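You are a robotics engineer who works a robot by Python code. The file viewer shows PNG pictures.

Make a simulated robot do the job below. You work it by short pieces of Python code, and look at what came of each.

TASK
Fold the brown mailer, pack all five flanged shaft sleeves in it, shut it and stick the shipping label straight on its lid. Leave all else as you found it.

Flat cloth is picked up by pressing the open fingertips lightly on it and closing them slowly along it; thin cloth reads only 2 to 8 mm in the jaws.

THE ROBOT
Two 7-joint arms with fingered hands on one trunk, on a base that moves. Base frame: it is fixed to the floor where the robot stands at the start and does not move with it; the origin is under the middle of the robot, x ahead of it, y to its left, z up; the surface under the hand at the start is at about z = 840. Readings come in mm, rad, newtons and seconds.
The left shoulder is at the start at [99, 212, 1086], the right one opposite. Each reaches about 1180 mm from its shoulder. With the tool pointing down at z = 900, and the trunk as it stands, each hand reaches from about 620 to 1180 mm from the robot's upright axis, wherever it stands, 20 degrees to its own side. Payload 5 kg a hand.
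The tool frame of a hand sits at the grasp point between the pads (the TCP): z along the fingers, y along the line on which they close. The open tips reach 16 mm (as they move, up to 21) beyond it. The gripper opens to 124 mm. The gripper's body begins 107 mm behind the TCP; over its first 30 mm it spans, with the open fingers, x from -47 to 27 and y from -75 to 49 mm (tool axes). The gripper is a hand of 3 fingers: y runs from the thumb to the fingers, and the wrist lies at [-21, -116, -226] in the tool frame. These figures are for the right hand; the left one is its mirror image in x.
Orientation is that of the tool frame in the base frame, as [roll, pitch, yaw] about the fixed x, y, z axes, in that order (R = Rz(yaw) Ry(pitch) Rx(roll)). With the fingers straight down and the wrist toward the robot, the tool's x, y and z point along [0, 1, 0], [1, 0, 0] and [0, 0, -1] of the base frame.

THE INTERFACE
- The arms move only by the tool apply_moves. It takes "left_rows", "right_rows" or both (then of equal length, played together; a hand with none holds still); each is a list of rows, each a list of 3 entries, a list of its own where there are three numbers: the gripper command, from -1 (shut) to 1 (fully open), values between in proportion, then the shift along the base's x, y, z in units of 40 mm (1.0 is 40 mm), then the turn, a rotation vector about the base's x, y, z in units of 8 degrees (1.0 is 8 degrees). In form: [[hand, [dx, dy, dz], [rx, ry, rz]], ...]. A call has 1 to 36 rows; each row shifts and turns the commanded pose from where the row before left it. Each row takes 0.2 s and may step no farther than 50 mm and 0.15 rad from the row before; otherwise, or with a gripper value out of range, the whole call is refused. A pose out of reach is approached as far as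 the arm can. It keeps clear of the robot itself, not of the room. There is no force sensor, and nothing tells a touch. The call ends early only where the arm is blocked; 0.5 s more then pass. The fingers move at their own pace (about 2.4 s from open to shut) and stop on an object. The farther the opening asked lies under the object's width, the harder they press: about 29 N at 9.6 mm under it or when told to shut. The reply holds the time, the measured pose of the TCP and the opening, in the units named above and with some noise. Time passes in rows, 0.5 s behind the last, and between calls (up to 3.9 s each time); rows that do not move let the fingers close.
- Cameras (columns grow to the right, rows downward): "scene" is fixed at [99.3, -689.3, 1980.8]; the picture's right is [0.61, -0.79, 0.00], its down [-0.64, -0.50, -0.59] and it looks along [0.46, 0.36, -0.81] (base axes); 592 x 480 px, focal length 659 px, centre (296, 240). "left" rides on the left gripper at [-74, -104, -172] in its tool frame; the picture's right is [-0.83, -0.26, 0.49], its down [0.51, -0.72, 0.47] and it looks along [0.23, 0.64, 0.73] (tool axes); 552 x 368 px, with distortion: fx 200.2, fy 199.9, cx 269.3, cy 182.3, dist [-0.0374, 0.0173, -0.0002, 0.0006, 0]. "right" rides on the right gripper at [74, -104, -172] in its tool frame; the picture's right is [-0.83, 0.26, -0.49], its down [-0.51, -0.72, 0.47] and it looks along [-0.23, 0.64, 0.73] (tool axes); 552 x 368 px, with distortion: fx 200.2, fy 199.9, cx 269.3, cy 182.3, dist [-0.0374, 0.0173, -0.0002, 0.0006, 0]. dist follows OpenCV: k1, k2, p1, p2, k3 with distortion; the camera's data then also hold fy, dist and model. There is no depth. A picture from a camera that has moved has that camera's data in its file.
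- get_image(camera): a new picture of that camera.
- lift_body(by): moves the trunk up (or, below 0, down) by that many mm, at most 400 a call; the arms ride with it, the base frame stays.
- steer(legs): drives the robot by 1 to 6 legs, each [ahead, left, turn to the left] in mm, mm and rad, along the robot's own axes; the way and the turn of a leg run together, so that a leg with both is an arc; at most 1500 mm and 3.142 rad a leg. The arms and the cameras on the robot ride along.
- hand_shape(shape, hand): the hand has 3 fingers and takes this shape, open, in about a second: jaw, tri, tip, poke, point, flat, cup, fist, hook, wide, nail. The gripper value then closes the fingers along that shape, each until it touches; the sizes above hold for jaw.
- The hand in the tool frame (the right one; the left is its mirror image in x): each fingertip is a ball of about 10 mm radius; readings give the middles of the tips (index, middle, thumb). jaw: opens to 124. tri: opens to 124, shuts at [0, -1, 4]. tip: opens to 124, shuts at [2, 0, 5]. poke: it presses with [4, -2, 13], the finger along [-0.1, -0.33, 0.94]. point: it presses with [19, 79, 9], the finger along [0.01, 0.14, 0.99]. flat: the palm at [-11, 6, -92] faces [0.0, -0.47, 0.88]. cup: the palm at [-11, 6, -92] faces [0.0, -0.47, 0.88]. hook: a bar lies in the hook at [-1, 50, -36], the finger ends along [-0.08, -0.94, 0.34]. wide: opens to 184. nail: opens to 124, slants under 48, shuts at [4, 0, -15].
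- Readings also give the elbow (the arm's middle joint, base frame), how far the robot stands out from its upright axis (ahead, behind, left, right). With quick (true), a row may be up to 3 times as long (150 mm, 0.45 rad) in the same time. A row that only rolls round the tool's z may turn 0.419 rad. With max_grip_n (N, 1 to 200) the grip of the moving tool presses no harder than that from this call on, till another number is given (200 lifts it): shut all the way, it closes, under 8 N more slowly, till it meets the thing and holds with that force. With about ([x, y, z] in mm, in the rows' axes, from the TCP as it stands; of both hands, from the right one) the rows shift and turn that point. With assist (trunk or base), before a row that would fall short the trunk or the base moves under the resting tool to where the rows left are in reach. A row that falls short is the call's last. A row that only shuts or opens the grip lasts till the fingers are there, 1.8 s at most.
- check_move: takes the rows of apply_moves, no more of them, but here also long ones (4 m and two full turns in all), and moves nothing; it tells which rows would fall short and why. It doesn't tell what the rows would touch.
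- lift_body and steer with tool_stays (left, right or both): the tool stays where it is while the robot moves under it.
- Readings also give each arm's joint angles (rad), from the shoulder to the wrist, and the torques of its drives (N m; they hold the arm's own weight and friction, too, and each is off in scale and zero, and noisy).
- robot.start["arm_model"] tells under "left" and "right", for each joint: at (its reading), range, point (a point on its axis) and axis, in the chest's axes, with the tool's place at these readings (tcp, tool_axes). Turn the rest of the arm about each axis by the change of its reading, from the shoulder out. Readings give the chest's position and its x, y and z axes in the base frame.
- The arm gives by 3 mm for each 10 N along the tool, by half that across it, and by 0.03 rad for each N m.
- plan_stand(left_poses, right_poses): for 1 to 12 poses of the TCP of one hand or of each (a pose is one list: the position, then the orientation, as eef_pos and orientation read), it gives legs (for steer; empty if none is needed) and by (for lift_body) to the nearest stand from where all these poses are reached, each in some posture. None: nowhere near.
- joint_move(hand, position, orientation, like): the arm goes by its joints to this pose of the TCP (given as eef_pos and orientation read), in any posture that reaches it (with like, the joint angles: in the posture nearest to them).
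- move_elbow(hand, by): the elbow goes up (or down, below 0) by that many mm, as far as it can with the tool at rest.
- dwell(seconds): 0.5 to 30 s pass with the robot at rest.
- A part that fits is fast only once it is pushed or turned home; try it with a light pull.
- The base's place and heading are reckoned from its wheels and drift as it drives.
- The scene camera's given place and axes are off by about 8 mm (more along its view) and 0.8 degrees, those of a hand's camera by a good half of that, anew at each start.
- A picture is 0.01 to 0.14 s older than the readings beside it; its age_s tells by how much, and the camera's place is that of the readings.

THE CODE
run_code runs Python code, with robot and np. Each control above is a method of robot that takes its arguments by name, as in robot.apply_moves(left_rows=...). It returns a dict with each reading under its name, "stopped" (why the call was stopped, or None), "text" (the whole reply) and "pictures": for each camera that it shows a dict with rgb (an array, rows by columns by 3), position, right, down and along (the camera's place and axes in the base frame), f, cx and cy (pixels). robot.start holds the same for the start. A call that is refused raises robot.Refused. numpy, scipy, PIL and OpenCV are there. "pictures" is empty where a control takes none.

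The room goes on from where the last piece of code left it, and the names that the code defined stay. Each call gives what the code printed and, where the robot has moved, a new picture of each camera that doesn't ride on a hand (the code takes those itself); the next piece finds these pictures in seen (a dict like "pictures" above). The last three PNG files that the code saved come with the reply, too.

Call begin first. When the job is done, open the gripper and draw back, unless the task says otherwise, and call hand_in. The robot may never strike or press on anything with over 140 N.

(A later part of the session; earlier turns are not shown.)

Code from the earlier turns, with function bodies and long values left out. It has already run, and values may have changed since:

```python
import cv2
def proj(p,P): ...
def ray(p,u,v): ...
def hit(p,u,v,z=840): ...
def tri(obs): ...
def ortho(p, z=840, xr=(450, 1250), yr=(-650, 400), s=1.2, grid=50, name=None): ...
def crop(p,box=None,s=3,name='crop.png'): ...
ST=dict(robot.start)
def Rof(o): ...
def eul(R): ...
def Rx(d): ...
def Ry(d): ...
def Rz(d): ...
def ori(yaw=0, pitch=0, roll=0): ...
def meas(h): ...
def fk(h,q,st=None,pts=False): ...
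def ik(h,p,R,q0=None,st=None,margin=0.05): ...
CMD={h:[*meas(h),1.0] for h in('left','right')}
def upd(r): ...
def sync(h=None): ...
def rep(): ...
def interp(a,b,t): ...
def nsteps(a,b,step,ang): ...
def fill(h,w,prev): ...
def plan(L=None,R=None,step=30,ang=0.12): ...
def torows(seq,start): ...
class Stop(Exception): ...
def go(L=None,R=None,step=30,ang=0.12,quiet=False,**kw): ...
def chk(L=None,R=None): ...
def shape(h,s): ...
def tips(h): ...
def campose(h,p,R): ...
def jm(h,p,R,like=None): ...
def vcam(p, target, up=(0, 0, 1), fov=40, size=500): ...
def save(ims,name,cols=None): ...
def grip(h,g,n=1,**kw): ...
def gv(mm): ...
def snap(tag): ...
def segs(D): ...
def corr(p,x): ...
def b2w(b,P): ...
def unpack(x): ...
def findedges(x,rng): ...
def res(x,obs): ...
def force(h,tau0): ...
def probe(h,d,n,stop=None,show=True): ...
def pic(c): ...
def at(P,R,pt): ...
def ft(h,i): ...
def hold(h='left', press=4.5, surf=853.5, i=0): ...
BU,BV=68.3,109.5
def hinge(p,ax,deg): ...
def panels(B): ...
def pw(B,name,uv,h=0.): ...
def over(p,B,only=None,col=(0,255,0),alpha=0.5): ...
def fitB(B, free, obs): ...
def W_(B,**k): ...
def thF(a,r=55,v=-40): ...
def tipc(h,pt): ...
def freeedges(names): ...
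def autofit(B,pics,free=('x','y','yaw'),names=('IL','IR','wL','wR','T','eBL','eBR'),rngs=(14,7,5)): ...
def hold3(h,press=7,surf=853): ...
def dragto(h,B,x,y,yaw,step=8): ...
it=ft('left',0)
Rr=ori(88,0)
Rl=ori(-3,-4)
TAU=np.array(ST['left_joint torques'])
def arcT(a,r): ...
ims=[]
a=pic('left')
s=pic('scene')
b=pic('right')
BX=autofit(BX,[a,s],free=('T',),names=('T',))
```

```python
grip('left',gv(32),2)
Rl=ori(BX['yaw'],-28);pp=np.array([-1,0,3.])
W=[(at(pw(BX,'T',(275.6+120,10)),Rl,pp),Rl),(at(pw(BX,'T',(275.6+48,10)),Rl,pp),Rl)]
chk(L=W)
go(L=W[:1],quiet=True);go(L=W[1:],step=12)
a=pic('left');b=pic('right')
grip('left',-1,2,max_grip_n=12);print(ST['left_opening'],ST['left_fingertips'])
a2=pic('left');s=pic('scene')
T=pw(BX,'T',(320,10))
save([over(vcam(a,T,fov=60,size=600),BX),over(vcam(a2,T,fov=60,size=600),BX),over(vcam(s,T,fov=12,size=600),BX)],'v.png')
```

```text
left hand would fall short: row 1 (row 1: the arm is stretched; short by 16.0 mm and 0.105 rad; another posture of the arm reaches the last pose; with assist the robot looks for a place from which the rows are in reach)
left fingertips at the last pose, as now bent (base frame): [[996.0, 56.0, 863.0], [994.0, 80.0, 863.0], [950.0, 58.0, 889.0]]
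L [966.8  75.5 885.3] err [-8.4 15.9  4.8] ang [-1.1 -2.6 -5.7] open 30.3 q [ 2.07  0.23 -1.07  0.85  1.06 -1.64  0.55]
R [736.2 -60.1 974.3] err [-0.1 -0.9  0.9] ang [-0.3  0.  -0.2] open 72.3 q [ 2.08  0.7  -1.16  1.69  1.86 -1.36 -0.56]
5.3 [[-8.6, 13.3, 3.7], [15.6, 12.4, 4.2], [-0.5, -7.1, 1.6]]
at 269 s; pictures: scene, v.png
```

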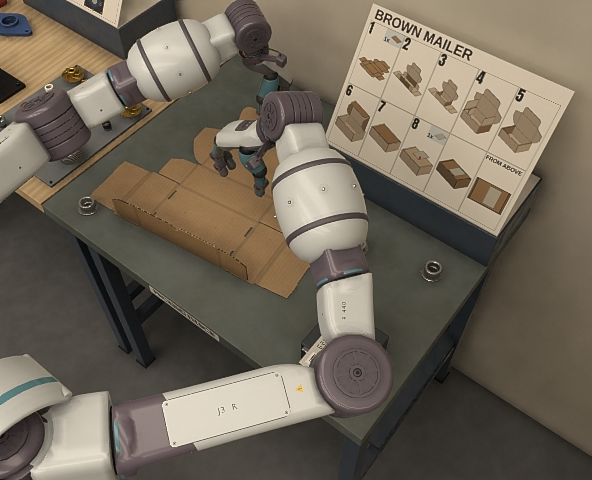

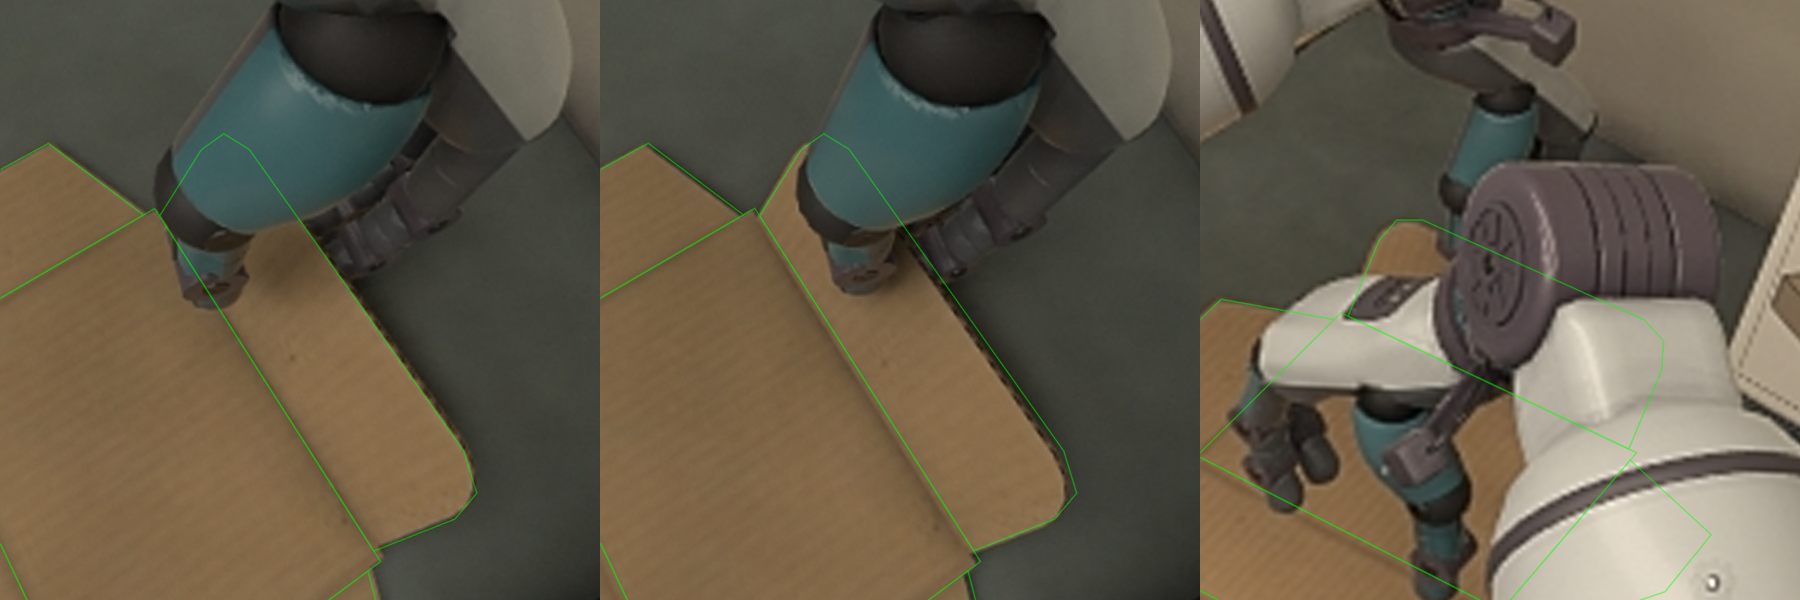

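```python
sync('left')
def go(L=None,R=None,step=30,ang=0.12,quiet=True,**kw):
    out=plan(L,R,step,ang);n=len(next(iter(out.values())))
    for i in range(0,n,36):
        args={h+'_rows':torows(out[h][i:i+36],CMD[h]) for h in out}
        r=upd(robot.apply_moves(**args,**kw))
        for h in out: CMD[h]=list(out[h][i:i+36][-1])
        extra=[l for l in r['text'].split('\n') if any(w in l for w in('short','block','stopped','reach'))]
        if r['stopped'] or extra:
            print('STOPPED',r['stopped'],extra);rep()
            for h in out: sync(h)
            raise Stop(str(r['stopped']))
    if not quiet: rep()
    return r
b=pic('right')
BX=autofit(W_(BX,T=52),[a2,s,b],names=('IL','IR','wL','wR','eBL','eBR'))
BX=autofit(BX,[a2,s],free=('T',),names=('T',))
def inpanel(B,name,P): T=panels(B)[name][0];return T[:3,:3].T@(np.array(P)-T[:3,3])
t=tips('left');pc=(t[2]+(t[0]+t[1])/2)/2;print(pc,inpanel(BX,'T',pc))
pp=meas('left')[1].T@(pc-meas('left')[0]);uvT=inpanel(BX,'T',pc)[:2];print(pp,uvT)
Bn=W_(BX,x=684,y=26,yaw=0,T=65)
Rl=ori(0,-18)
chk(L=[(at(pw(Bn,'T',uvT),Rl,pp),Rl)])
```

```text
fit {'x': 665.7, 'y': 9.5, 'yaw': 7.1} n 173 med 0.39
fit {'T': 45.3} n 15 med 0.53
[967.956  77.158 881.625] [326.056  29.779   3.925]
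[1.5   2.875 2.775] [326.056  29.779]
every row is in reach
left fingertips at the last pose, as now bent (base frame): [[991.0, 45.0, 885.0], [990.0, 70.0, 885.0], [973.0, 53.0, 893.0]]
at 269 s; pictures: scene
```

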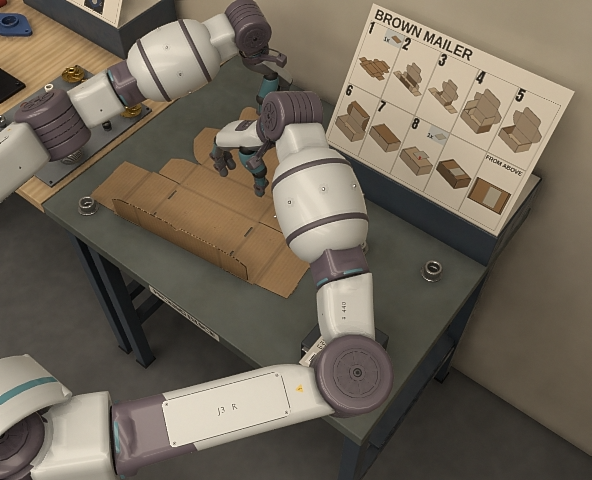

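```python
Rl=ori(-5,-20)
go(L=[(at(pw(Bn,'T',uvT),Rl,pp),Rl)],step=5,ang=0.03,quiet=False)
a=pic('left');s=pic('scene');b=pic('right')
BX=autofit(W_(Bn,x=680,y=14,yaw=3),[a,s,b],names=('IL','IR','wL','wR','eBL','eBR'),rngs=(25,14,7,5))
save([over(vcam(s,[760,20,850],fov=27,size=800),BX),over(vcam(a,[920,40,870],fov=80,size=800),BX)],'s.png')
```

```text
L [979.2  54.1 892.6] err [ 0.2 -0.3  0.3] ang [ 0.  -0.3  0.1] open 4.0 q [ 2.07  0.22 -1.08  0.88  1.03 -1.57  0.48]
R [736.1 -60.1 974.4] err [-0.2 -0.9  1. ] ang [-0.3  0.1 -0. ] open 72.3 q [ 2.08  0.7  -1.16  1.69  1.86 -1.36 -0.56]
fit {'x': 676.7, 'y': 8.5, 'yaw': 3.4} n 140 med 0.29
at 271 s; pictures: scene, s.png
```

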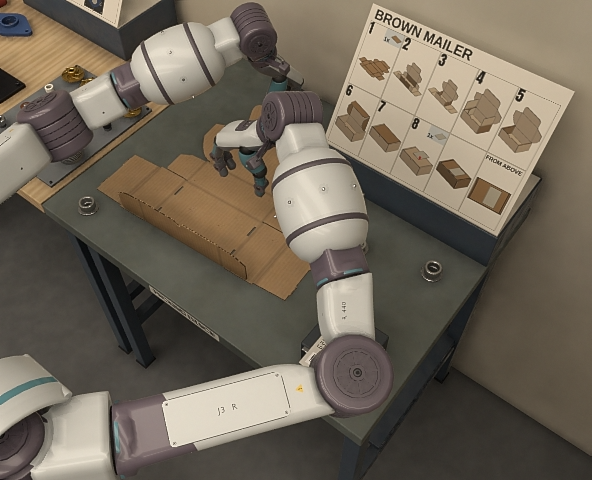

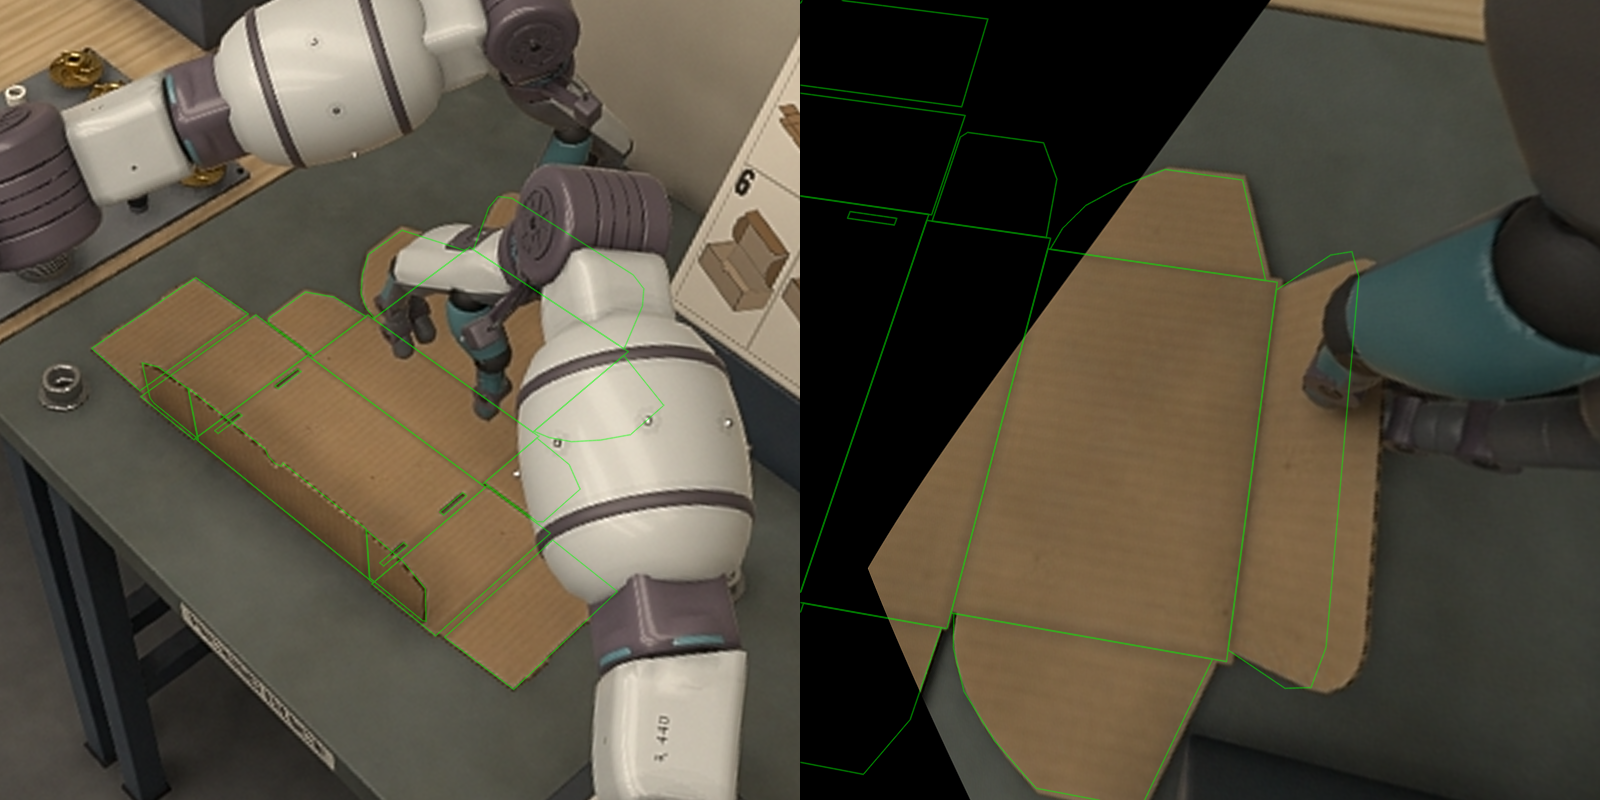

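```python
from matplotlib.path import Path as MPath
def handsph(h,p,R,shp=None,tp=None):
    shp=shp or ST[h+'_shape'];tp=np.array(tp if tp is not None else ST[h+'_fingertips'],float).copy();m=1 if h=='right' else -1;tp[:,0]*=m
    S=[]
    def cap(a,b,r,tag,n=4):
        for t in np.linspace(0,1,n): S.append((np.array(a,float)*(1-t)+np.array(b,float)*t,r,tag))
    for i,x in((0,10),(1,-16)):
        mcp=np.array([x,38,-96.]);d=tp[i]-mcp;L=np.linalg.norm(d);nrm=np.array([0,d[2],-d[1]])/L
        if L>92: pip=mcp+d*0.5+nrm*np.sqrt(max(0,54**2-(L/2)**2))*0.8;cap(mcp,pip,13,'f%d'%i);cap(pip,tp[i]*.8+pip*.2,11,'f%d'%i)
        elif L>70: pip=mcp+d*0.5+nrm*34;dip=mcp+d*0.88+nrm*17;cap(mcp,pip,13,'f%d'%i);cap(pip,dip,11,'f%d'%i,3)
        else: pip=np.array([x,46,-42.]);dip=np.array([x,6,-36.]);cap(mcp,pip,13,'f%d'%i);cap(pip,dip,11,'f%d'%i)
        S.append((tp[i],10,'t%d'%i))
    cmc=np.array([0,-39,-119.])
    if shp=='poke': tm=np.array([10,-55,-60.]);ip=np.array([14,-28,-35.])
    elif shp=='nail': tm=np.array([2,min(-45,tp[2][1]*0.5-40),-60.]);ip=tp[2]+[0,-26,-9] if tp[2][1]>-45 else tp[2]+[0,-2,-24]
    else: tm=np.array([0,-33+tp[2][1]*0.42,-58.]);ip=tp[2]*0.6+tm*0.4+[0,-3,0]
    cap(cmc,tm*.8+cmc*.2,19,'th');cap(tm,ip,12,'th',3);S.append((tp[2],10,'t2'))
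    for x in(-20,14): cap([x,30,-102],[x,-50,-150],17,'palm',5)
    cap([-10,-60,-165],[-21,-116,-226],38,'wr',3);S.append((np.array([-21,-116,-226.]),58,'wr'))
    cap([74,-104,-178],[20,-100,-200],16,'cam',3)
    C=np.array([s[0] for s in S]);C[:,0]*=m
    return C@R.T+p,np.array([s[1] for s in S],float),[s[2] for s in S]
def pdist(B,C,names=None):
    out={}
    for n,(T,pl) in panels(B).items():
        if n.startswith('sl') or (names and n not in names):continue
        q=(C-T[:3,3])@T[:3,:3];pl=np.array(pl,float);ins=MPath(pl).contains_points(q[:,:2])
        a=pl;b=np.roll(pl,-1,0);ab=b-a;t=np.clip(((q[:,None,:2]-a)*ab).sum(-1)/(ab*ab).sum(-1),0,1)
        d=np.linalg.norm(q[:,None,:2]-a-t[...,None]*ab,axis=-1).min(1);d[ins]=0
        out[n]=np.hypot(d,q[:,2])-1.3
    return out
def clear(h,p,R,B,thr=15,skip=(),shp=None,tp=None):
    C,r,tag=handsph(h,p,R,shp,tp);o=[]
    for n,d in pdist(B,C).items():
        d=d-r;dd={}
        for k in range(len(d)):
            if d[k]<thr and tag[k] not in skip: dd[tag[k]]=min(dd.get(tag[k],99),d[k])
        o+=['%s-%s:%.0f'%(t,n,v) for t,v in dd.items()]
    return o
def hh(pl,Rl,pr,Rr,**k):
    A,ra,ta=handsph('left',pl,Rl,k.get('sl'),k.get('tl'));Bb,rb,tb=handsph('right',pr,Rr,k.get('sr'),k.get('tr'))
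    d=np.linalg.norm(A[:,None]-Bb,axis=-1)-ra[:,None]-rb;i,j=np.unravel_index(d.argmin(),d.shape);return '%s/%s:%.0f'%(ta[i],tb[j],d[i,j])
BX['T']=50
Rr=ori(BX['yaw']+75,0);pr=pw(BX,'bot',(-8,-40),14)
for th in(20,50,70,90,100,105,110):
    Bt=W_(BX,B=th,lid=12,T=28);Rl=ori(BX['yaw']-2,np.interp(th,[0,30,105],[-20,-15,30]));pl=at(pw(Bt,'T',uvT),Rl,pp)
    print(th,pl.round(0),clear('right',pr,Rr,Bt,20,('t0','t1','t2')),hh(pl,Rl,pr,Rr))
```

```text
Traceback (most recent call last):
  File "code39", line 2, in <module>
    from matplotlib.path import Path as MPath
ModuleNotFoundError: No module named 'matplotlib'
at 271 s; pictures: none, as the robot has not moved
```

```python
def handsph(h,p,R,shp=None,tp=None):
    shp=shp or ST[h+'_shape'];tp=np.array(tp if tp is not None else ST[h+'_fingertips'],float).copy();m=1 if h=='right' else -1;tp[:,0]*=m
    S=[]
    def cap(a,b,r,tag,n=4):
        for t in np.linspace(0,1,n): S.append((np.array(a,float)*(1-t)+np.array(b,float)*t,r,tag))
    for i,x in((0,10),(1,-16)):
        mcp=np.array([x,38,-96.]);d=tp[i]-mcp;L=np.linalg.norm(d);nrm=np.array([0,d[2],-d[1]])/L
        if L>92: pip=mcp+d*0.5+nrm*np.sqrt(max(0,54**2-(L/2)**2))*0.8;cap(mcp,pip,13,'f%d'%i);cap(pip,tp[i]*.7+pip*.3,11,'f%d'%i)
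        elif L>72: pip=mcp+d*0.55+nrm*30;dip=mcp+d*0.88+nrm*17;cap(mcp,pip,13,'f%d'%i);cap(pip,dip,11,'f%d'%i,3)
        else: pip=np.array([x,46,-42.]);dip=np.array([x,6,-36.]);cap(mcp,pip,13,'f%d'%i);cap(pip,dip,11,'f%d'%i)
        S.append((tp[i],10,'t%d'%i))
    cmc=np.array([0,-39,-119.])
    if shp=='poke': tm=np.array([10,-55,-60.]);ip=np.array([14,-28,-35.])
    elif shp=='nail': tm=np.array([2,min(-45,tp[2][1]*0.5-40),-60.]);ip=tp[2]+[0,-26,-9] if tp[2][1]>-45 else tp[2]+[0,-2,-24]
    else: tm=np.array([0,-33+tp[2][1]*0.42,-58.]);ip=tp[2]*0.6+tm*0.4+[0,-3,0]
    cap(cmc,tm*.8+cmc*.2,19,'th');cap(tm,ip,12,'th',3);S.append((tp[2],10,'t2'))
    for x in(-20,14): cap([x,30,-102],[x,-50,-150],17,'palm',5)
    cap([-10,-60,-165],[-21,-116,-226],38,'wr',3);S.append((np.array([-21,-116,-226.]),58,'wr'))
    cap([74,-104,-178],[20,-100,-200],16,'cam',3)
    C=np.array([s[0] for s in S]);C[:,0]*=m
    return C@R.T+p,np.array([s[1] for s in S],float),[s[2] for s in S]
def pdist(B,C,names=None):
    out={}
    for n,(T,pl) in panels(B).items():
        if n.startswith('sl') or (names and n not in names):continue
        q=(C-T[:3,3])@T[:3,:3];cn=np.array(pl,np.float32)
        d=np.array([max(0,-cv2.pointPolygonTest(cn,(float(a),float(b)),True)) for a,b in q[:,:2]])
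        out[n]=np.hypot(d,q[:,2])-1.3
    return out
def clear(h,p,R,B,thr=15,skip=(),shp=None,tp=None):
    C,r,tag=handsph(h,p,R,shp,tp);o=[]
    for n,d in pdist(B,C).items():
        d=d-r;dd={}
        for k in range(len(d)):
            if d[k]<thr and tag[k] not in skip: dd[tag[k]]=min(dd.get(tag[k],99),d[k])
        o+=['%s-%s:%.0f'%(t,n,v) for t,v in dd.items()]
    return o
def hh(pl,Rl,pr,Rr,**k):
    A,ra,ta=handsph('left',pl,Rl,k.get('sl'),k.get('tl'));Bb,rb,tb=handsph('right',pr,Rr,k.get('sr'),k.get('tr'))
    d=np.linalg.norm(A[:,None]-Bb,axis=-1)-ra[:,None]-rb;i,j=np.unravel_index(d.argmin(),d.shape);return '%s/%s:%.0f'%(ta[i],tb[j],d[i,j])
BX['T']=50
Rr=ori(BX['yaw']+75,0);pr=pw(BX,'bot',(-8,-40),14)
for th in(20,50,70,90,100,105,110):
    Bt=W_(BX,B=th,lid=12,T=28);Rl=ori(BX['yaw']-2,np.interp(th,[0,30,105],[-20,-15,30]));pl=at(pw(Bt,'T',uvT),Rl,pp)
    print(th,pl.round(0),clear('right',pr,Rr,Bt,20,('t0','t1','t2')),hh(pl,Rl,pr,Rr))
```

```text
Traceback (most recent call last):
  File "code40", line 45, in <module>
    Bt=W_(BX,B=th,lid=12,T=28);Rl=ori(BX['yaw']-2,np.interp(th,[0,30,105],[-20,-15,30]));pl=at(pw(Bt,'T',uvT),Rl,pp)
TypeError: W_() got multiple values for argument 'B'
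at 271 s; pictures: none, as the robot has not moved
```

```python
def W_(_b,**k): b=dict(_b);b.update(k);return b
for th in(20,50,70,90,100,105,110):
    Bt=W_(BX,B=th,lid=12,T=28);Rl=ori(BX['yaw']-2,np.interp(th,[0,30,105],[-20,-15,30]));pl=at(pw(Bt,'T',uvT),Rl,pp)
    print(th,pl.round(0),clear('right',pr,Rr,Bt,20,('t0','t1','t2')),hh(pl,Rl,pr,Rr))
```

```text
20 [949.  53. 986.] ['f0-bot:12', 'f1-bot:12'] cam/wr:212
50 [ 850.   47. 1071.] ['f0-bot:12', 'f1-bot:12'] cam/wr:154
70 [ 766.   42. 1094.] ['f0-bot:12', 'f1-bot:12'] t2/palm:127
90 [ 679.   37. 1088.] ['f0-bot:12', 'f1-bot:12', 'wr-lid:19', 'wr-T:11', 'wr-wR:19'] t0/wr:93
100 [ 638.   35. 1073.] ['f0-bot:12', 'f1-bot:12', 'f1-lid:7', 'palm-lid:-1', 'wr-lid:-15', 'palm-T:15', 'wr-T:-12', 'palm-wR:1', 'wr-wR:-15'] t0/wr:84
105 [ 619.   34. 1063.] ['f0-bot:12', 'f1-bot:12', 'f1-B:14', 'f0-lid:19', 'f1-lid:-3', 'th-lid:12', 'palm-lid:-15', 'wr-lid:-32', 'palm-T:10', 'wr-T:-26', 'th-wR:18', 'palm-wR:-12', 'wr-wR:-32'] t0/palm:81
110 [ 600.   32. 1052.] ['f0-bot:12', 'f1-bot:12', 'f1-B:8', 'f0-lid:7', 'f1-lid:-14', 'th-lid:-2', 'palm-lid:-14', 'wr-lid:-29', 'palm-T:2', 'wr-T:-23', 'cam-T:18', 'th-wR:7', 'palm-wR:-5', 'wr-wR:-30'] t0/palm:77
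at 271 s; pictures: none, as the robot has not moved
```

```python
grip('right',gv(40),2)
Rr=ori(BX['yaw']+65,0,0);Rr=Rz(BX['yaw'])@Ry(-8)@ori(65,0);pr=pw(BX,'bot',(-18,-40),14)
print((np.array(ST['right_fingertips'])@Rr.T).round(1))
for th in(90,100,105,110):
    Bt=W_(BX,B=th,lid=12,T=28);Rl=ori(BX['yaw']-2,np.interp(th,[0,30,105],[-20,-15,30]));pl=at(pw(Bt,'T',uvT),Rl,pp)
    print(th,pl.round(0),clear('right',pr,Rr,Bt,20,('t0','t1','t2')),hh(pl,Rl,pr,Rr))
Rr=Rz(BX['yaw'])@Ry(-8)@ori(65,6)
print((np.array(ST['right_fingertips'])@Rr.T).round(1))
for th in(90,100,105,110):
    Bt=W_(BX,B=th,lid=12,T=28);Rl=ori(BX['yaw']-2,np.interp(th,[0,30,105],[-20,-15,30]));pl=at(pw(Bt,'T',uvT),Rl,pp)
    print(th,pl.round(0),clear('right',pr,Rr,Bt,20,('t0','t1','t2')),hh(pl,Rl,pr,Rr))
```

```text
[[  3.8  31.2  -4. ]
 [ 25.7  20.8  -0.7]
 [-11.3 -28.3  -5.6]]
90 [ 679.   37. 1088.] ['f0-bot:13', 'f1-bot:16', 'th-bot:19', 'th-F:5', 'th-eFR:16'] t2/palm:103
100 [ 638.   35. 1073.] ['f0-bot:13', 'f1-bot:16', 'th-bot:19', 'th-F:5', 'palm-lid:17', 'wr-T:16', 'th-eFR:16'] t2/palm:86
105 [ 619.   34. 1063.] ['f0-bot:13', 'f1-bot:16', 'th-bot:19', 'th-F:5', 'f1-lid:12', 'palm-lid:5', 'wr-lid:9', 'wr-T:-0', 'th-eFR:16', 'wr-wR:10'] t2/palm:79
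110 [ 600.   32. 1052.] ['f0-bot:13', 'f1-bot:16', 'th-bot:19', 'th-F:5', 'f1-B:19', 'f1-lid:-0', 'palm-lid:-7', 'wr-lid:-9', 'palm-T:7', 'wr-T:-17', 'th-eFR:16', 'palm-wR:5', 'wr-wR:-6'] t0/palm:71
[[  3.5  31.4  -0.8]
 [ 25.4  21.    2.3]
 [-10.7 -27.8  -8.7]]
90 [ 679.   37. 1088.] ['f0-bot:16', 'f1-bot:19', 'th-bot:15', 'th-F:2', 'th-eFR:9'] t2/palm:106
100 [ 638.   35. 1073.] ['f0-bot:16', 'f1-bot:19', 'th-bot:15', 'th-F:2', 'th-eFR:9'] t2/palm:91
105 [ 619.   34. 1063.] ['f0-bot:16', 'f1-bot:19', 'th-bot:15', 'th-F:2', 'f1-lid:15', 'palm-lid:9', 'wr-lid:20', 'wr-T:14', 'th-eFR:9', 'wr-wR:19'] t2/palm:84
110 [ 600.   32. 1052.] ['f0-bot:16', 'f1-bot:19', 'th-bot:15', 'th-F:2', 'f1-lid:3', 'palm-lid:-4', 'wr-lid:3', 'palm-T:18', 'wr-T:-2', 'th-eFR:9', 'palm-wR:11', 'wr-wR:3'] t0/palm:77
at 273 s; pictures: scene
```

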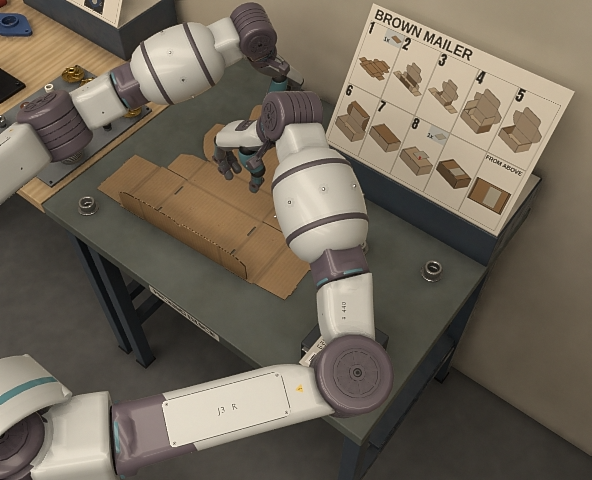

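```python
Rr=Rz(BX['yaw'])@Ry(-8)@ori(65,0)
go(R=[(pw(BX,'bot',(-5,-40),110),Rr),(pw(BX,'bot',(-14,-40),35),Rr)])
TH=hold3('right',11)
TAU=np.array(ST['left_joint torques'])
def chain(th,lid=None,T=None):
    Bt=W_(BX,B=th,lid=np.interp(th,[0,30],[3,12]) if lid is None else lid,T=np.interp(th,[0,30],[45,28]) if T is None else T)
    Rl=ori(BX['yaw']-4,np.interp(th,[0,30,105],[-20,-15,28]));return Bt,(at(pw(Bt,'T',uvT,2),Rl,pp),Rl)
print(chain(2)[1][0],CMD['left'][0])
for grp in([3,8,15],[22,30,40]):
    go(L=[chain(t)[1] for t in grp],step=15)
    print(grp,force('left',TAU).round(1),(meas('left')[0]-CMD['left'][0]).round(1),ST['left_opening'])
Bt=chain(40)[0]
a=pic('left');s=pic('scene');b=pic('right')
save([over(vcam(s,[780,20,900],fov=27,size=700),Bt),over(vcam(a,[820,20,900],fov=90,size=700),Bt),over(vcam(b,[780,50,900],fov=100,size=700),Bt)],'s.png')
```

```text
hold F [-3.  -2.9 20.6] [[670.9, -4.2, 856.0], [692.6, -13.5, 858.7], [655.9, -63.9, 856.5]]
[978.797  54.905 901.8  ] [979.047  54.438 892.32 ]
[3, 8, 15] [-3.2 -1.5 -1. ] [-0.3  0.5  0.7] 4.8
[22, 30, 40] [-6.2 -1.5 -1.3] [0.3 0.9 1.4] 4.7
at 281 s; pictures: scene
```

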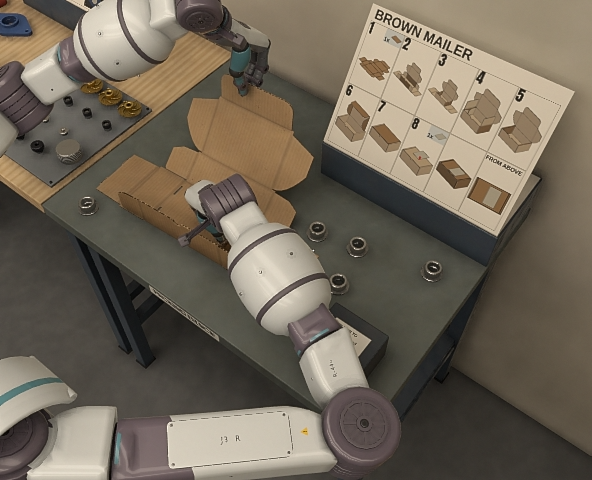

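View /workdir/runs/start0/s.png

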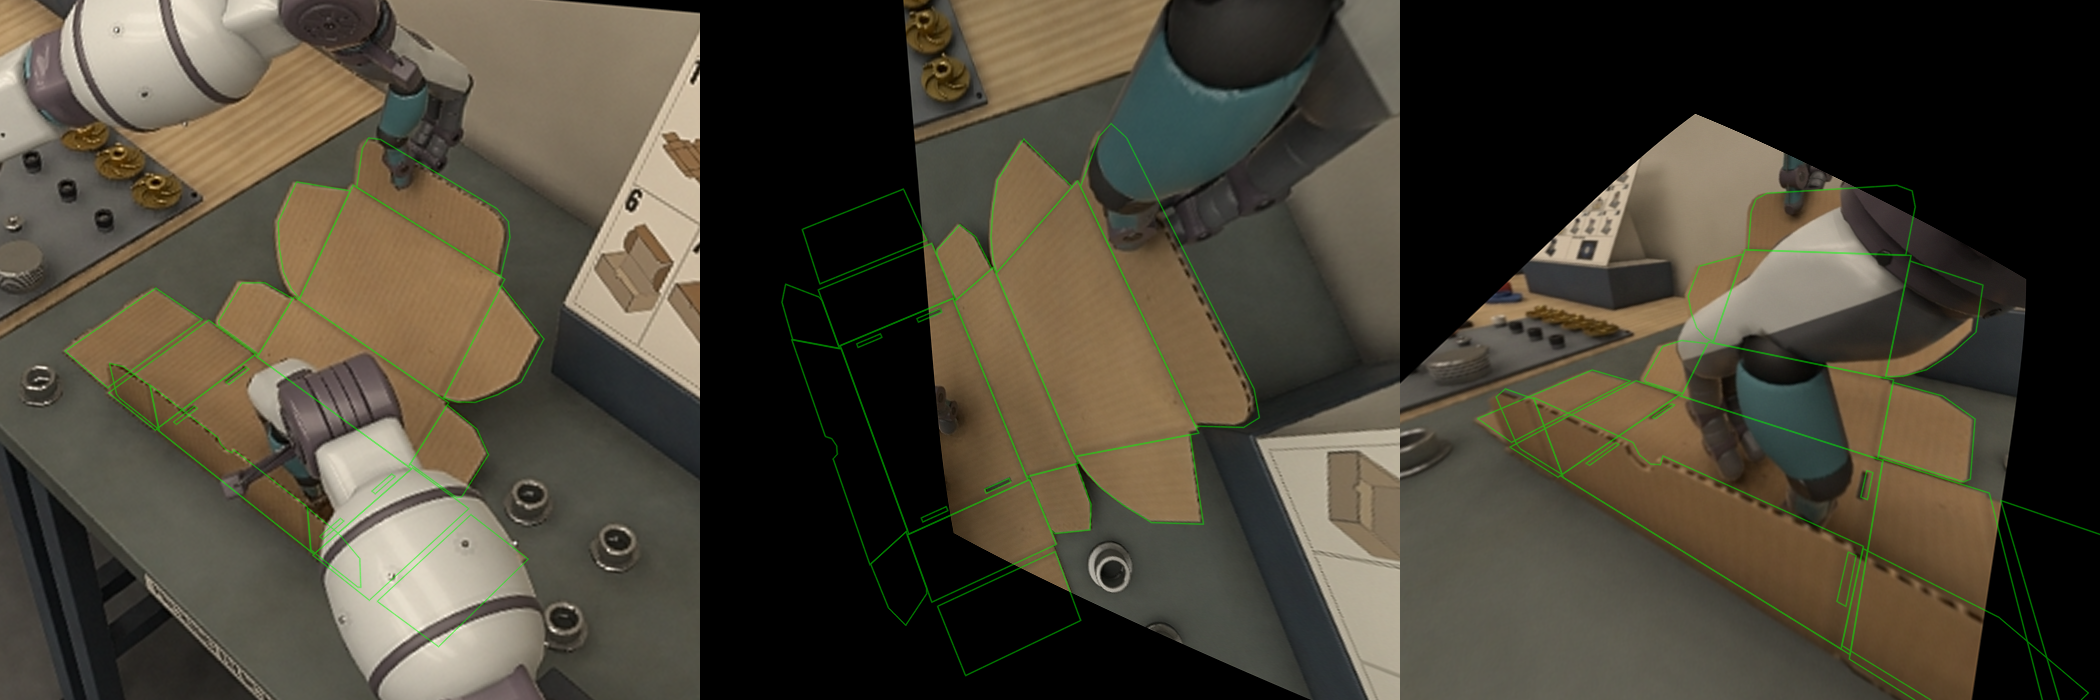

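```python
chk(L=[chain(t)[1] for t in(50,60,70,80,90,102)])
for grp in([50,60,70],[80,88,95,102]):
    go(L=[chain(t,lid=11,T=26)[1] for t in grp],step=20)
    print(grp,(meas('left')[0]-CMD['left'][0]).round(1),ST['left_opening'])
Bt=chain(102,11,26)[0]
a=pic('left');s=pic('scene');b=pic('right')
save([over(vcam(s,[720,20,950],fov=27,size=650),Bt),over(vcam(a,[700,20,1000],fov=100,size=650),Bt),over(vcam(b,[720,0,900],fov=100,size=650),Bt)],'s.png')
```

```text
every row is in reach
left fingertips at the last pose, as now bent (base frame): [[642.0, 26.0, 1070.0], [642.0, 49.0, 1070.0], [625.0, 34.0, 1064.0]]
[50, 60, 70] [-0.2  1.4  0.6] 4.8
[80, 88, 95, 102] [ 2.6 -1.2  3.5] 4.0
at 286 s; pictures: scene, s.png
```

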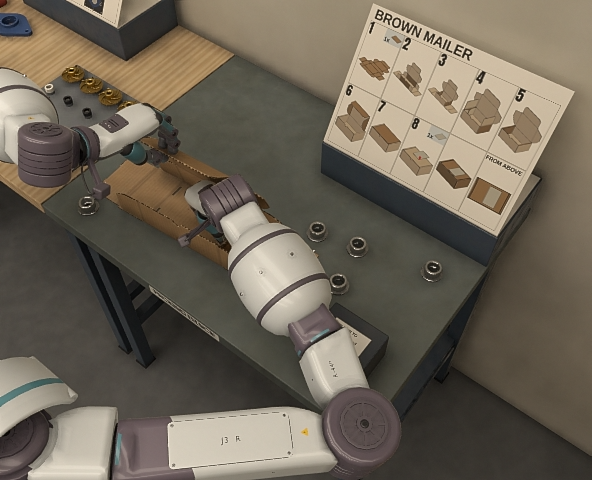

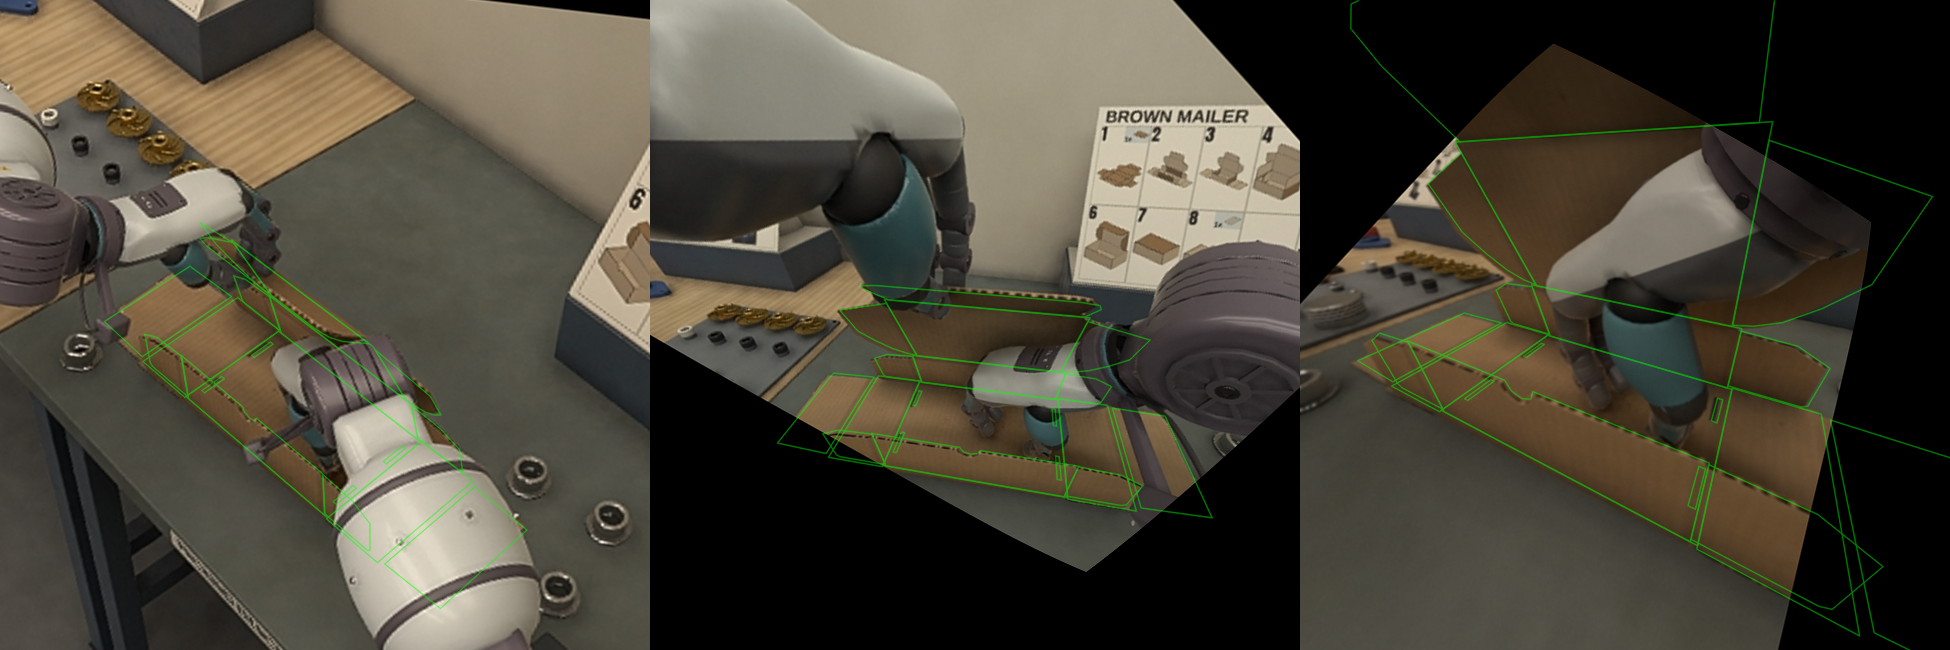

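```python
go(L=[chain(t,lid=l,T=T)[1] for t,l,T in((92,9,29),(80,6,33),(70,2,38),(62,0,42))],step=20)
grip('left',gv(45),2,max_grip_n=200)
go(L=[(CMD['left'][0]+[-10,0,60],),([760,260,1080],ori(-60,15))])
a=pic('left');s=pic('scene');b=pic('right')
BX=autofit(W_(BX,B=60,lid=0,T=44),[a,s,b],free=('B','lid','T'),names=('wL','wR','eBL','eBR','T'),rngs=(25,14,7,5))
save([over(vcam(s,[740,20,930],fov=27,size=900),BX),over(vcam(a,[750,20,930],fov=80,size=900),BX)],'s.png')
```

```text
fit {'B': 62.8, 'lid': -0.2, 'T': 36.1} n 106 med 0.29
at 294 s; pictures: scene, s.png
```

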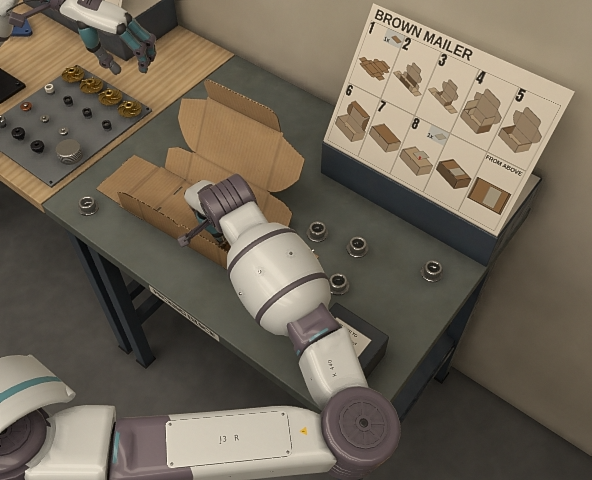

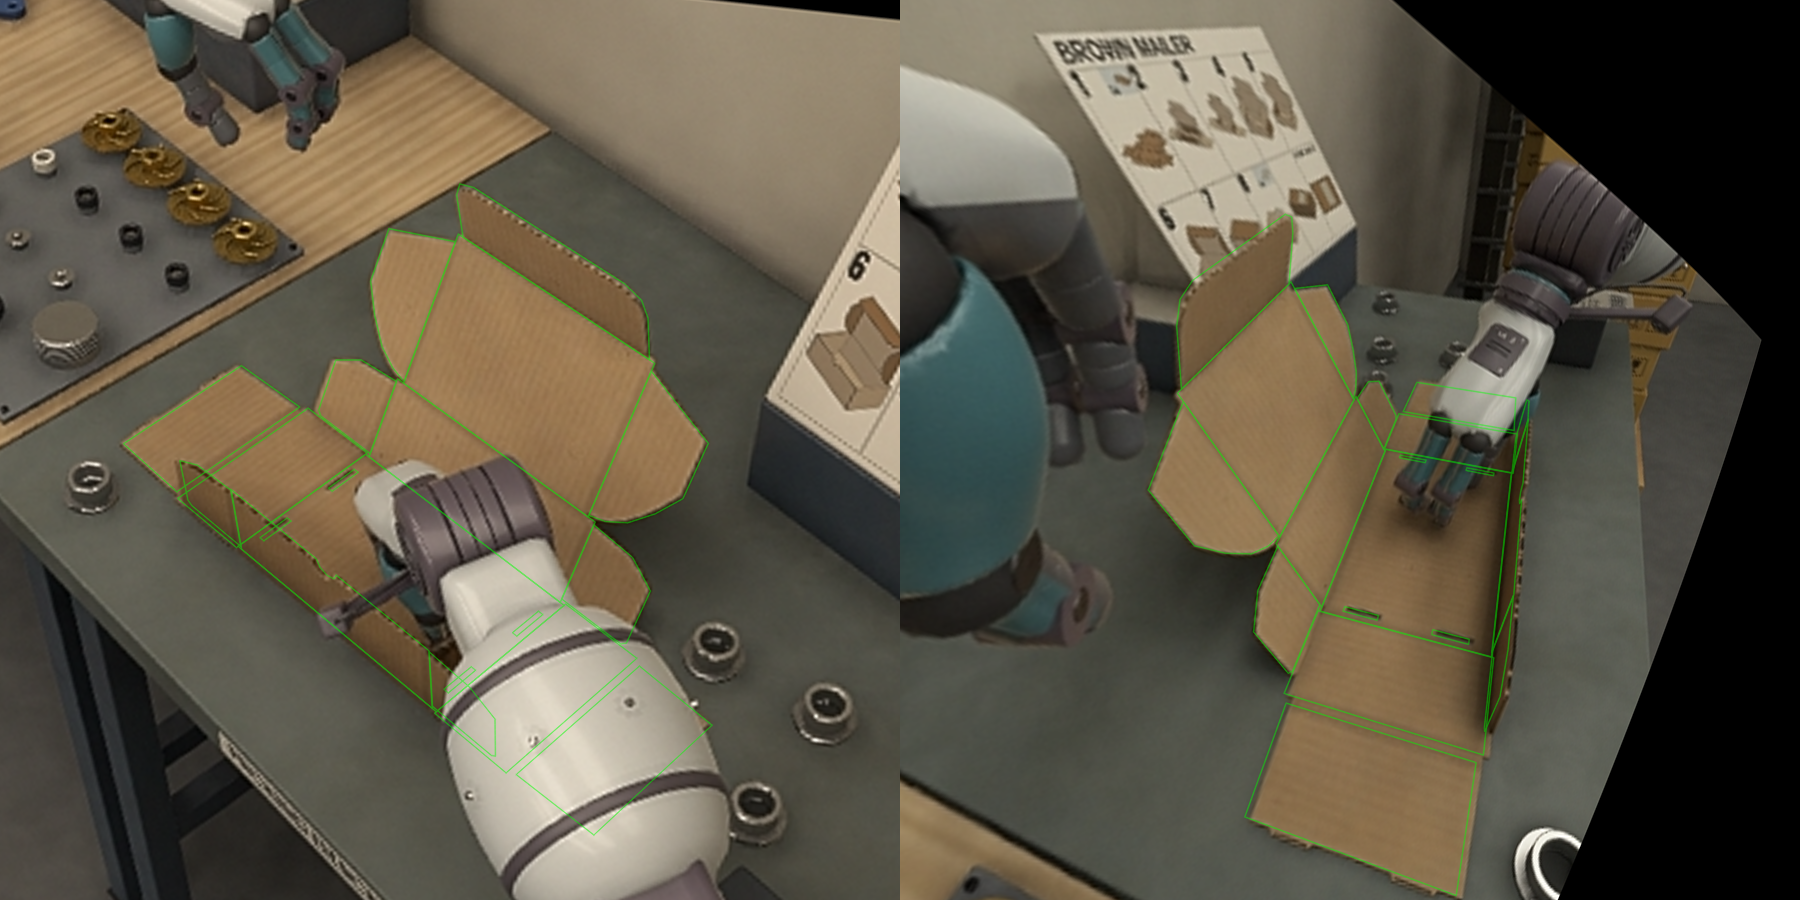

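```python
shape('left','poke');grip('left',-1,2);print(ST['left_fingertips'])
it=ft('left',0)
def armpts(h,p,R,q0=None):
    q,e,P=ik(h,p,R,q0);return q,e,P
for yaw in(-60,-80,-100,-120):
  for pitch in(0,20,40):
    for lean in(20,30,40,50):
        R=Ry(lean)@ori(yaw,pitch);p=at(pw(W_(BX,B=57),'B',(BU+55,50),-11.3),R,it)
        c=clear('left',p,R,BX,6,('t0',))
        if c: continue
        q,e,P=ik('left',p,R)
        C,r,_=handsph('left',p,R)
        print(yaw,pitch,lean,'e',round(e,3),q.round(2),'wrist',P[5].round(0),'elbow',P[3].round(0),'low',(C[:,2]-r).min().round(0))
```

```text
left poke 0.1 [[-3.6, 7.6, 5.9], [12.7, -3.8, -52.7], [-13.9, -0.9, -43.6]]
[[-4.7, 1.7, 4.1], [13.3, -4.1, -57.6], [-8.3, -3.9, -49.1]]
-80 0 50 e 0.0 [ 1.95  0.34 -1.13  0.86  2.1  -1.88 -0.45] wrist [ 960.  185. 1027.] elbow [548. 343. 992.] low 873.0
-100 0 50 e 0.001 [ 2.08  0.27 -1.52  0.64  2.53 -1.96 -0.88] wrist [987. 176. 995.] elbow [ 564.  304. 1034.] low 873.0
-100 20 40 e 0.0 [ 1.81  0.43 -0.97  0.96  2.29 -1.73 -0.75] wrist [939. 246. 980.] elbow [519. 384. 941.] low 873.0
-100 20 50 e 0.0 [ 1.81  0.38 -0.98  0.85  2.35 -1.8  -0.66] wrist [953. 246. 951.] elbow [526. 363. 938.] low 873.0
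-100 40 40 e 0.0 [ 1.64  0.51 -0.84  1.1   2.44 -1.49 -0.75] wrist [897. 294. 917.] elbow [475. 424. 883.] low 859.0
-100 40 50 e 0.0 [ 1.63  0.5  -0.84  1.06  2.48 -1.51 -0.62] wrist [901. 294. 896.] elbow [476. 416. 877.] low 839.0
-120 20 40 e 0.006 [ 2.02  0.3  -1.51  0.63  2.81 -1.96 -1.18] wrist [982. 216. 943.] elbow [ 556.  321. 1007.] low 873.0
-120 20 50 e 0.054 [ 1.94  0.31 -1.39  0.64  2.81 -1.96 -1.01] wrist [975. 220. 912.] elbow [549. 325. 978.] low 849.0
-120 40 30 e 0.0 [ 1.74  0.34 -0.85  0.78  2.51 -1.87 -1.07] wrist [954. 258. 899.] elbow [519. 345. 906.] low 841.0
-120 40 40 e 0.001 [ 1.72  0.32 -0.84  0.72  2.58 -1.88 -0.94] wrist [954. 258. 869.] elbow [518. 335. 897.] low 811.0
-120 40 50 e 0.001 [ 1.69  0.31 -0.83  0.7   2.64 -1.87 -0.8 ] wrist [949. 258. 839.] elbow [514. 330. 884.] low 781.0
at 297 s; pictures: scene
```

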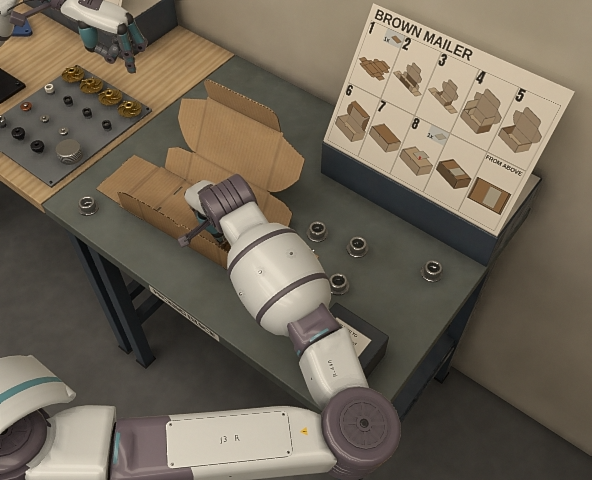

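```python
def foreclear(h,p,R,B,q0=None):
    q,e,P=ik(h,p,R,q0);w,el=P[5],P[3]
    ts=np.linspace(0,1,9);C=w+(el-w)*ts[:,None];r=np.interp(ts,[0,.15,.3,.5,.65,1],[58,50,78,78,55,65])
    d={n:(v-r).min() for n,v in pdist(B,C).items()};k=min(d,key=d.get)
    return 'e%.3f fore-%s:%.0f low %.0f'%(e,k,d[k],(C[:,2]-r).min())
Rl=Ry(28)@ori(-88,10)
for th in(63,70,76,82,90,110,132):
    Bt=W_(BX,B=th);p=at(pw(Bt,'B',(BU+55,60),-11.3),Rl,it)
    print(th,p.round(0),clear('left',p,Rl,Bt,8,('t0',)),foreclear('left',p,Rl,Bt))
Rr=ori(BX['yaw']+10,0);pr=pw(BX,'IR',(0,-215),14);tp=[[9,42,5],[-16,42,5],[0,-42,3]]
for th in(90,110,125,135):
    Bt=W_(BX,B=th,lid=6);print(th,clear('right',pr,Rr,Bt,25,('t0','t1','t2','f0','f1'),tp=tp),foreclear('right',pr,Rr,Bt))
```

```text
63 [782.  77. 888.] ['f0-B:-2', 'th-B:2', 'f0-lid:-7', 'th-lid:-10', 't2-lid:-3', 'palm-lid:-15', 'palm-T:7', 'th-eBL:7', 'th-wL:-10', 'palm-wL:-13', 'wr-wL:1'] e0.001 fore-wL:39 low 902
70 [777.  77. 892.] ['f0-B:0', 'th-B:4', 'f0-lid:1', 'th-lid:-6', 't2-lid:4', 'palm-lid:-2', 'th-wL:-5', 'palm-wL:3'] e0.001 fore-wL:38 low 902
76 [771.  76. 895.] ['f0-B:2', 'th-B:6', 'f0-lid:2', 'th-lid:-2', 'th-wL:-2'] e0.001 fore-wL:39 low 902
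82 [766.  76. 897.] ['f0-B:3', 'f0-lid:4', 'th-lid:2', 'th-wL:2'] e0.000 fore-wL:42 low 901
90 [758.  76. 899.] ['f0-B:5', 'f0-lid:6', 'th-lid:6', 'th-wL:7'] e0.000 fore-wL:48 low 900
110 [739.  75. 900.] [] e0.000 fore-wL:71 low 896
132 [719.  73. 893.] [] e0.000 fore-wL:97 low 889
90 ['th-IR:22'] e0.001 fore-wR:143 low 965
110 ['palm-wR:17', 'th-IR:22'] e0.001 fore-wR:103 low 965
125 ['th-IR:22'] e0.001 fore-wR:94 low 965
135 ['th-IR:22'] e0.001 fore-wR:101 low 965
at 297 s; pictures: none, as the robot has not moved
```

```python
go(R=[(CMD['right'][0]+[0,0,30],)],step=12)
go(R=[(CMD['right'][0]+[0,-20,85],),(pw(BX,'IR',(-10,-215),120),Rr,gv(64)),(pw(BX,'IR',(0,-217),35),Rr,gv(64))])
TH=hold3('right',14)
def pB(th,r=55,v=60): return at(pw(W_(BX,B=th),'B',(BU+r,v),-11.3),Rl,it)
W=[([860,260,1040],Rl),([880,200,930],),(pB(63)+[55,0,5],)]
chk(L=W)
go(L=W,quiet=False);print(ST['left_elbow'])
a=pic('left');s=pic('scene');b=pic('right')
BX=autofit(BX,[a,s,b],names=('IL','IR','eBR'))
save([over(vcam(s,[740,20,930],fov=27,size=900),BX),over(vcam(b,[750,20,930],fov=80,size=900),BX)],'s.png')
```

```text
hold F [-0.8 -4.1 25.6] [[728.7, -192.9, 853.9], [735.1, -214.6, 854.2], [649.5, -220.1, 855.6]]
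every row is in reach
left fingertips at the last pose, as now bent (base frame): [[833.0, 75.0, 893.0], [875.0, 91.0, 937.0], [853.0, 89.0, 941.0]]
L [840.   76.9 895.6] err [ 2.9 -0.2  2.6] ang [ 0.  -0.4  0.1] open 0.1 q [ 1.96  0.43 -1.06  0.95  2.06 -1.66 -0.76]
R [ 690.6 -210.1  858.7] err [ 1.  -2.  14.8] ang [ 0.1 -0.1  0.3] open 64.8 q [ 1.96  1.11 -1.29  2.18  1.03 -1.24  0.88]
[538.7, 384.1, 993.1]
fit {'x': 674.7, 'y': 9.4, 'yaw': 3.5} n 53 med 0.25
at 308 s; pictures: scene, s.png
```

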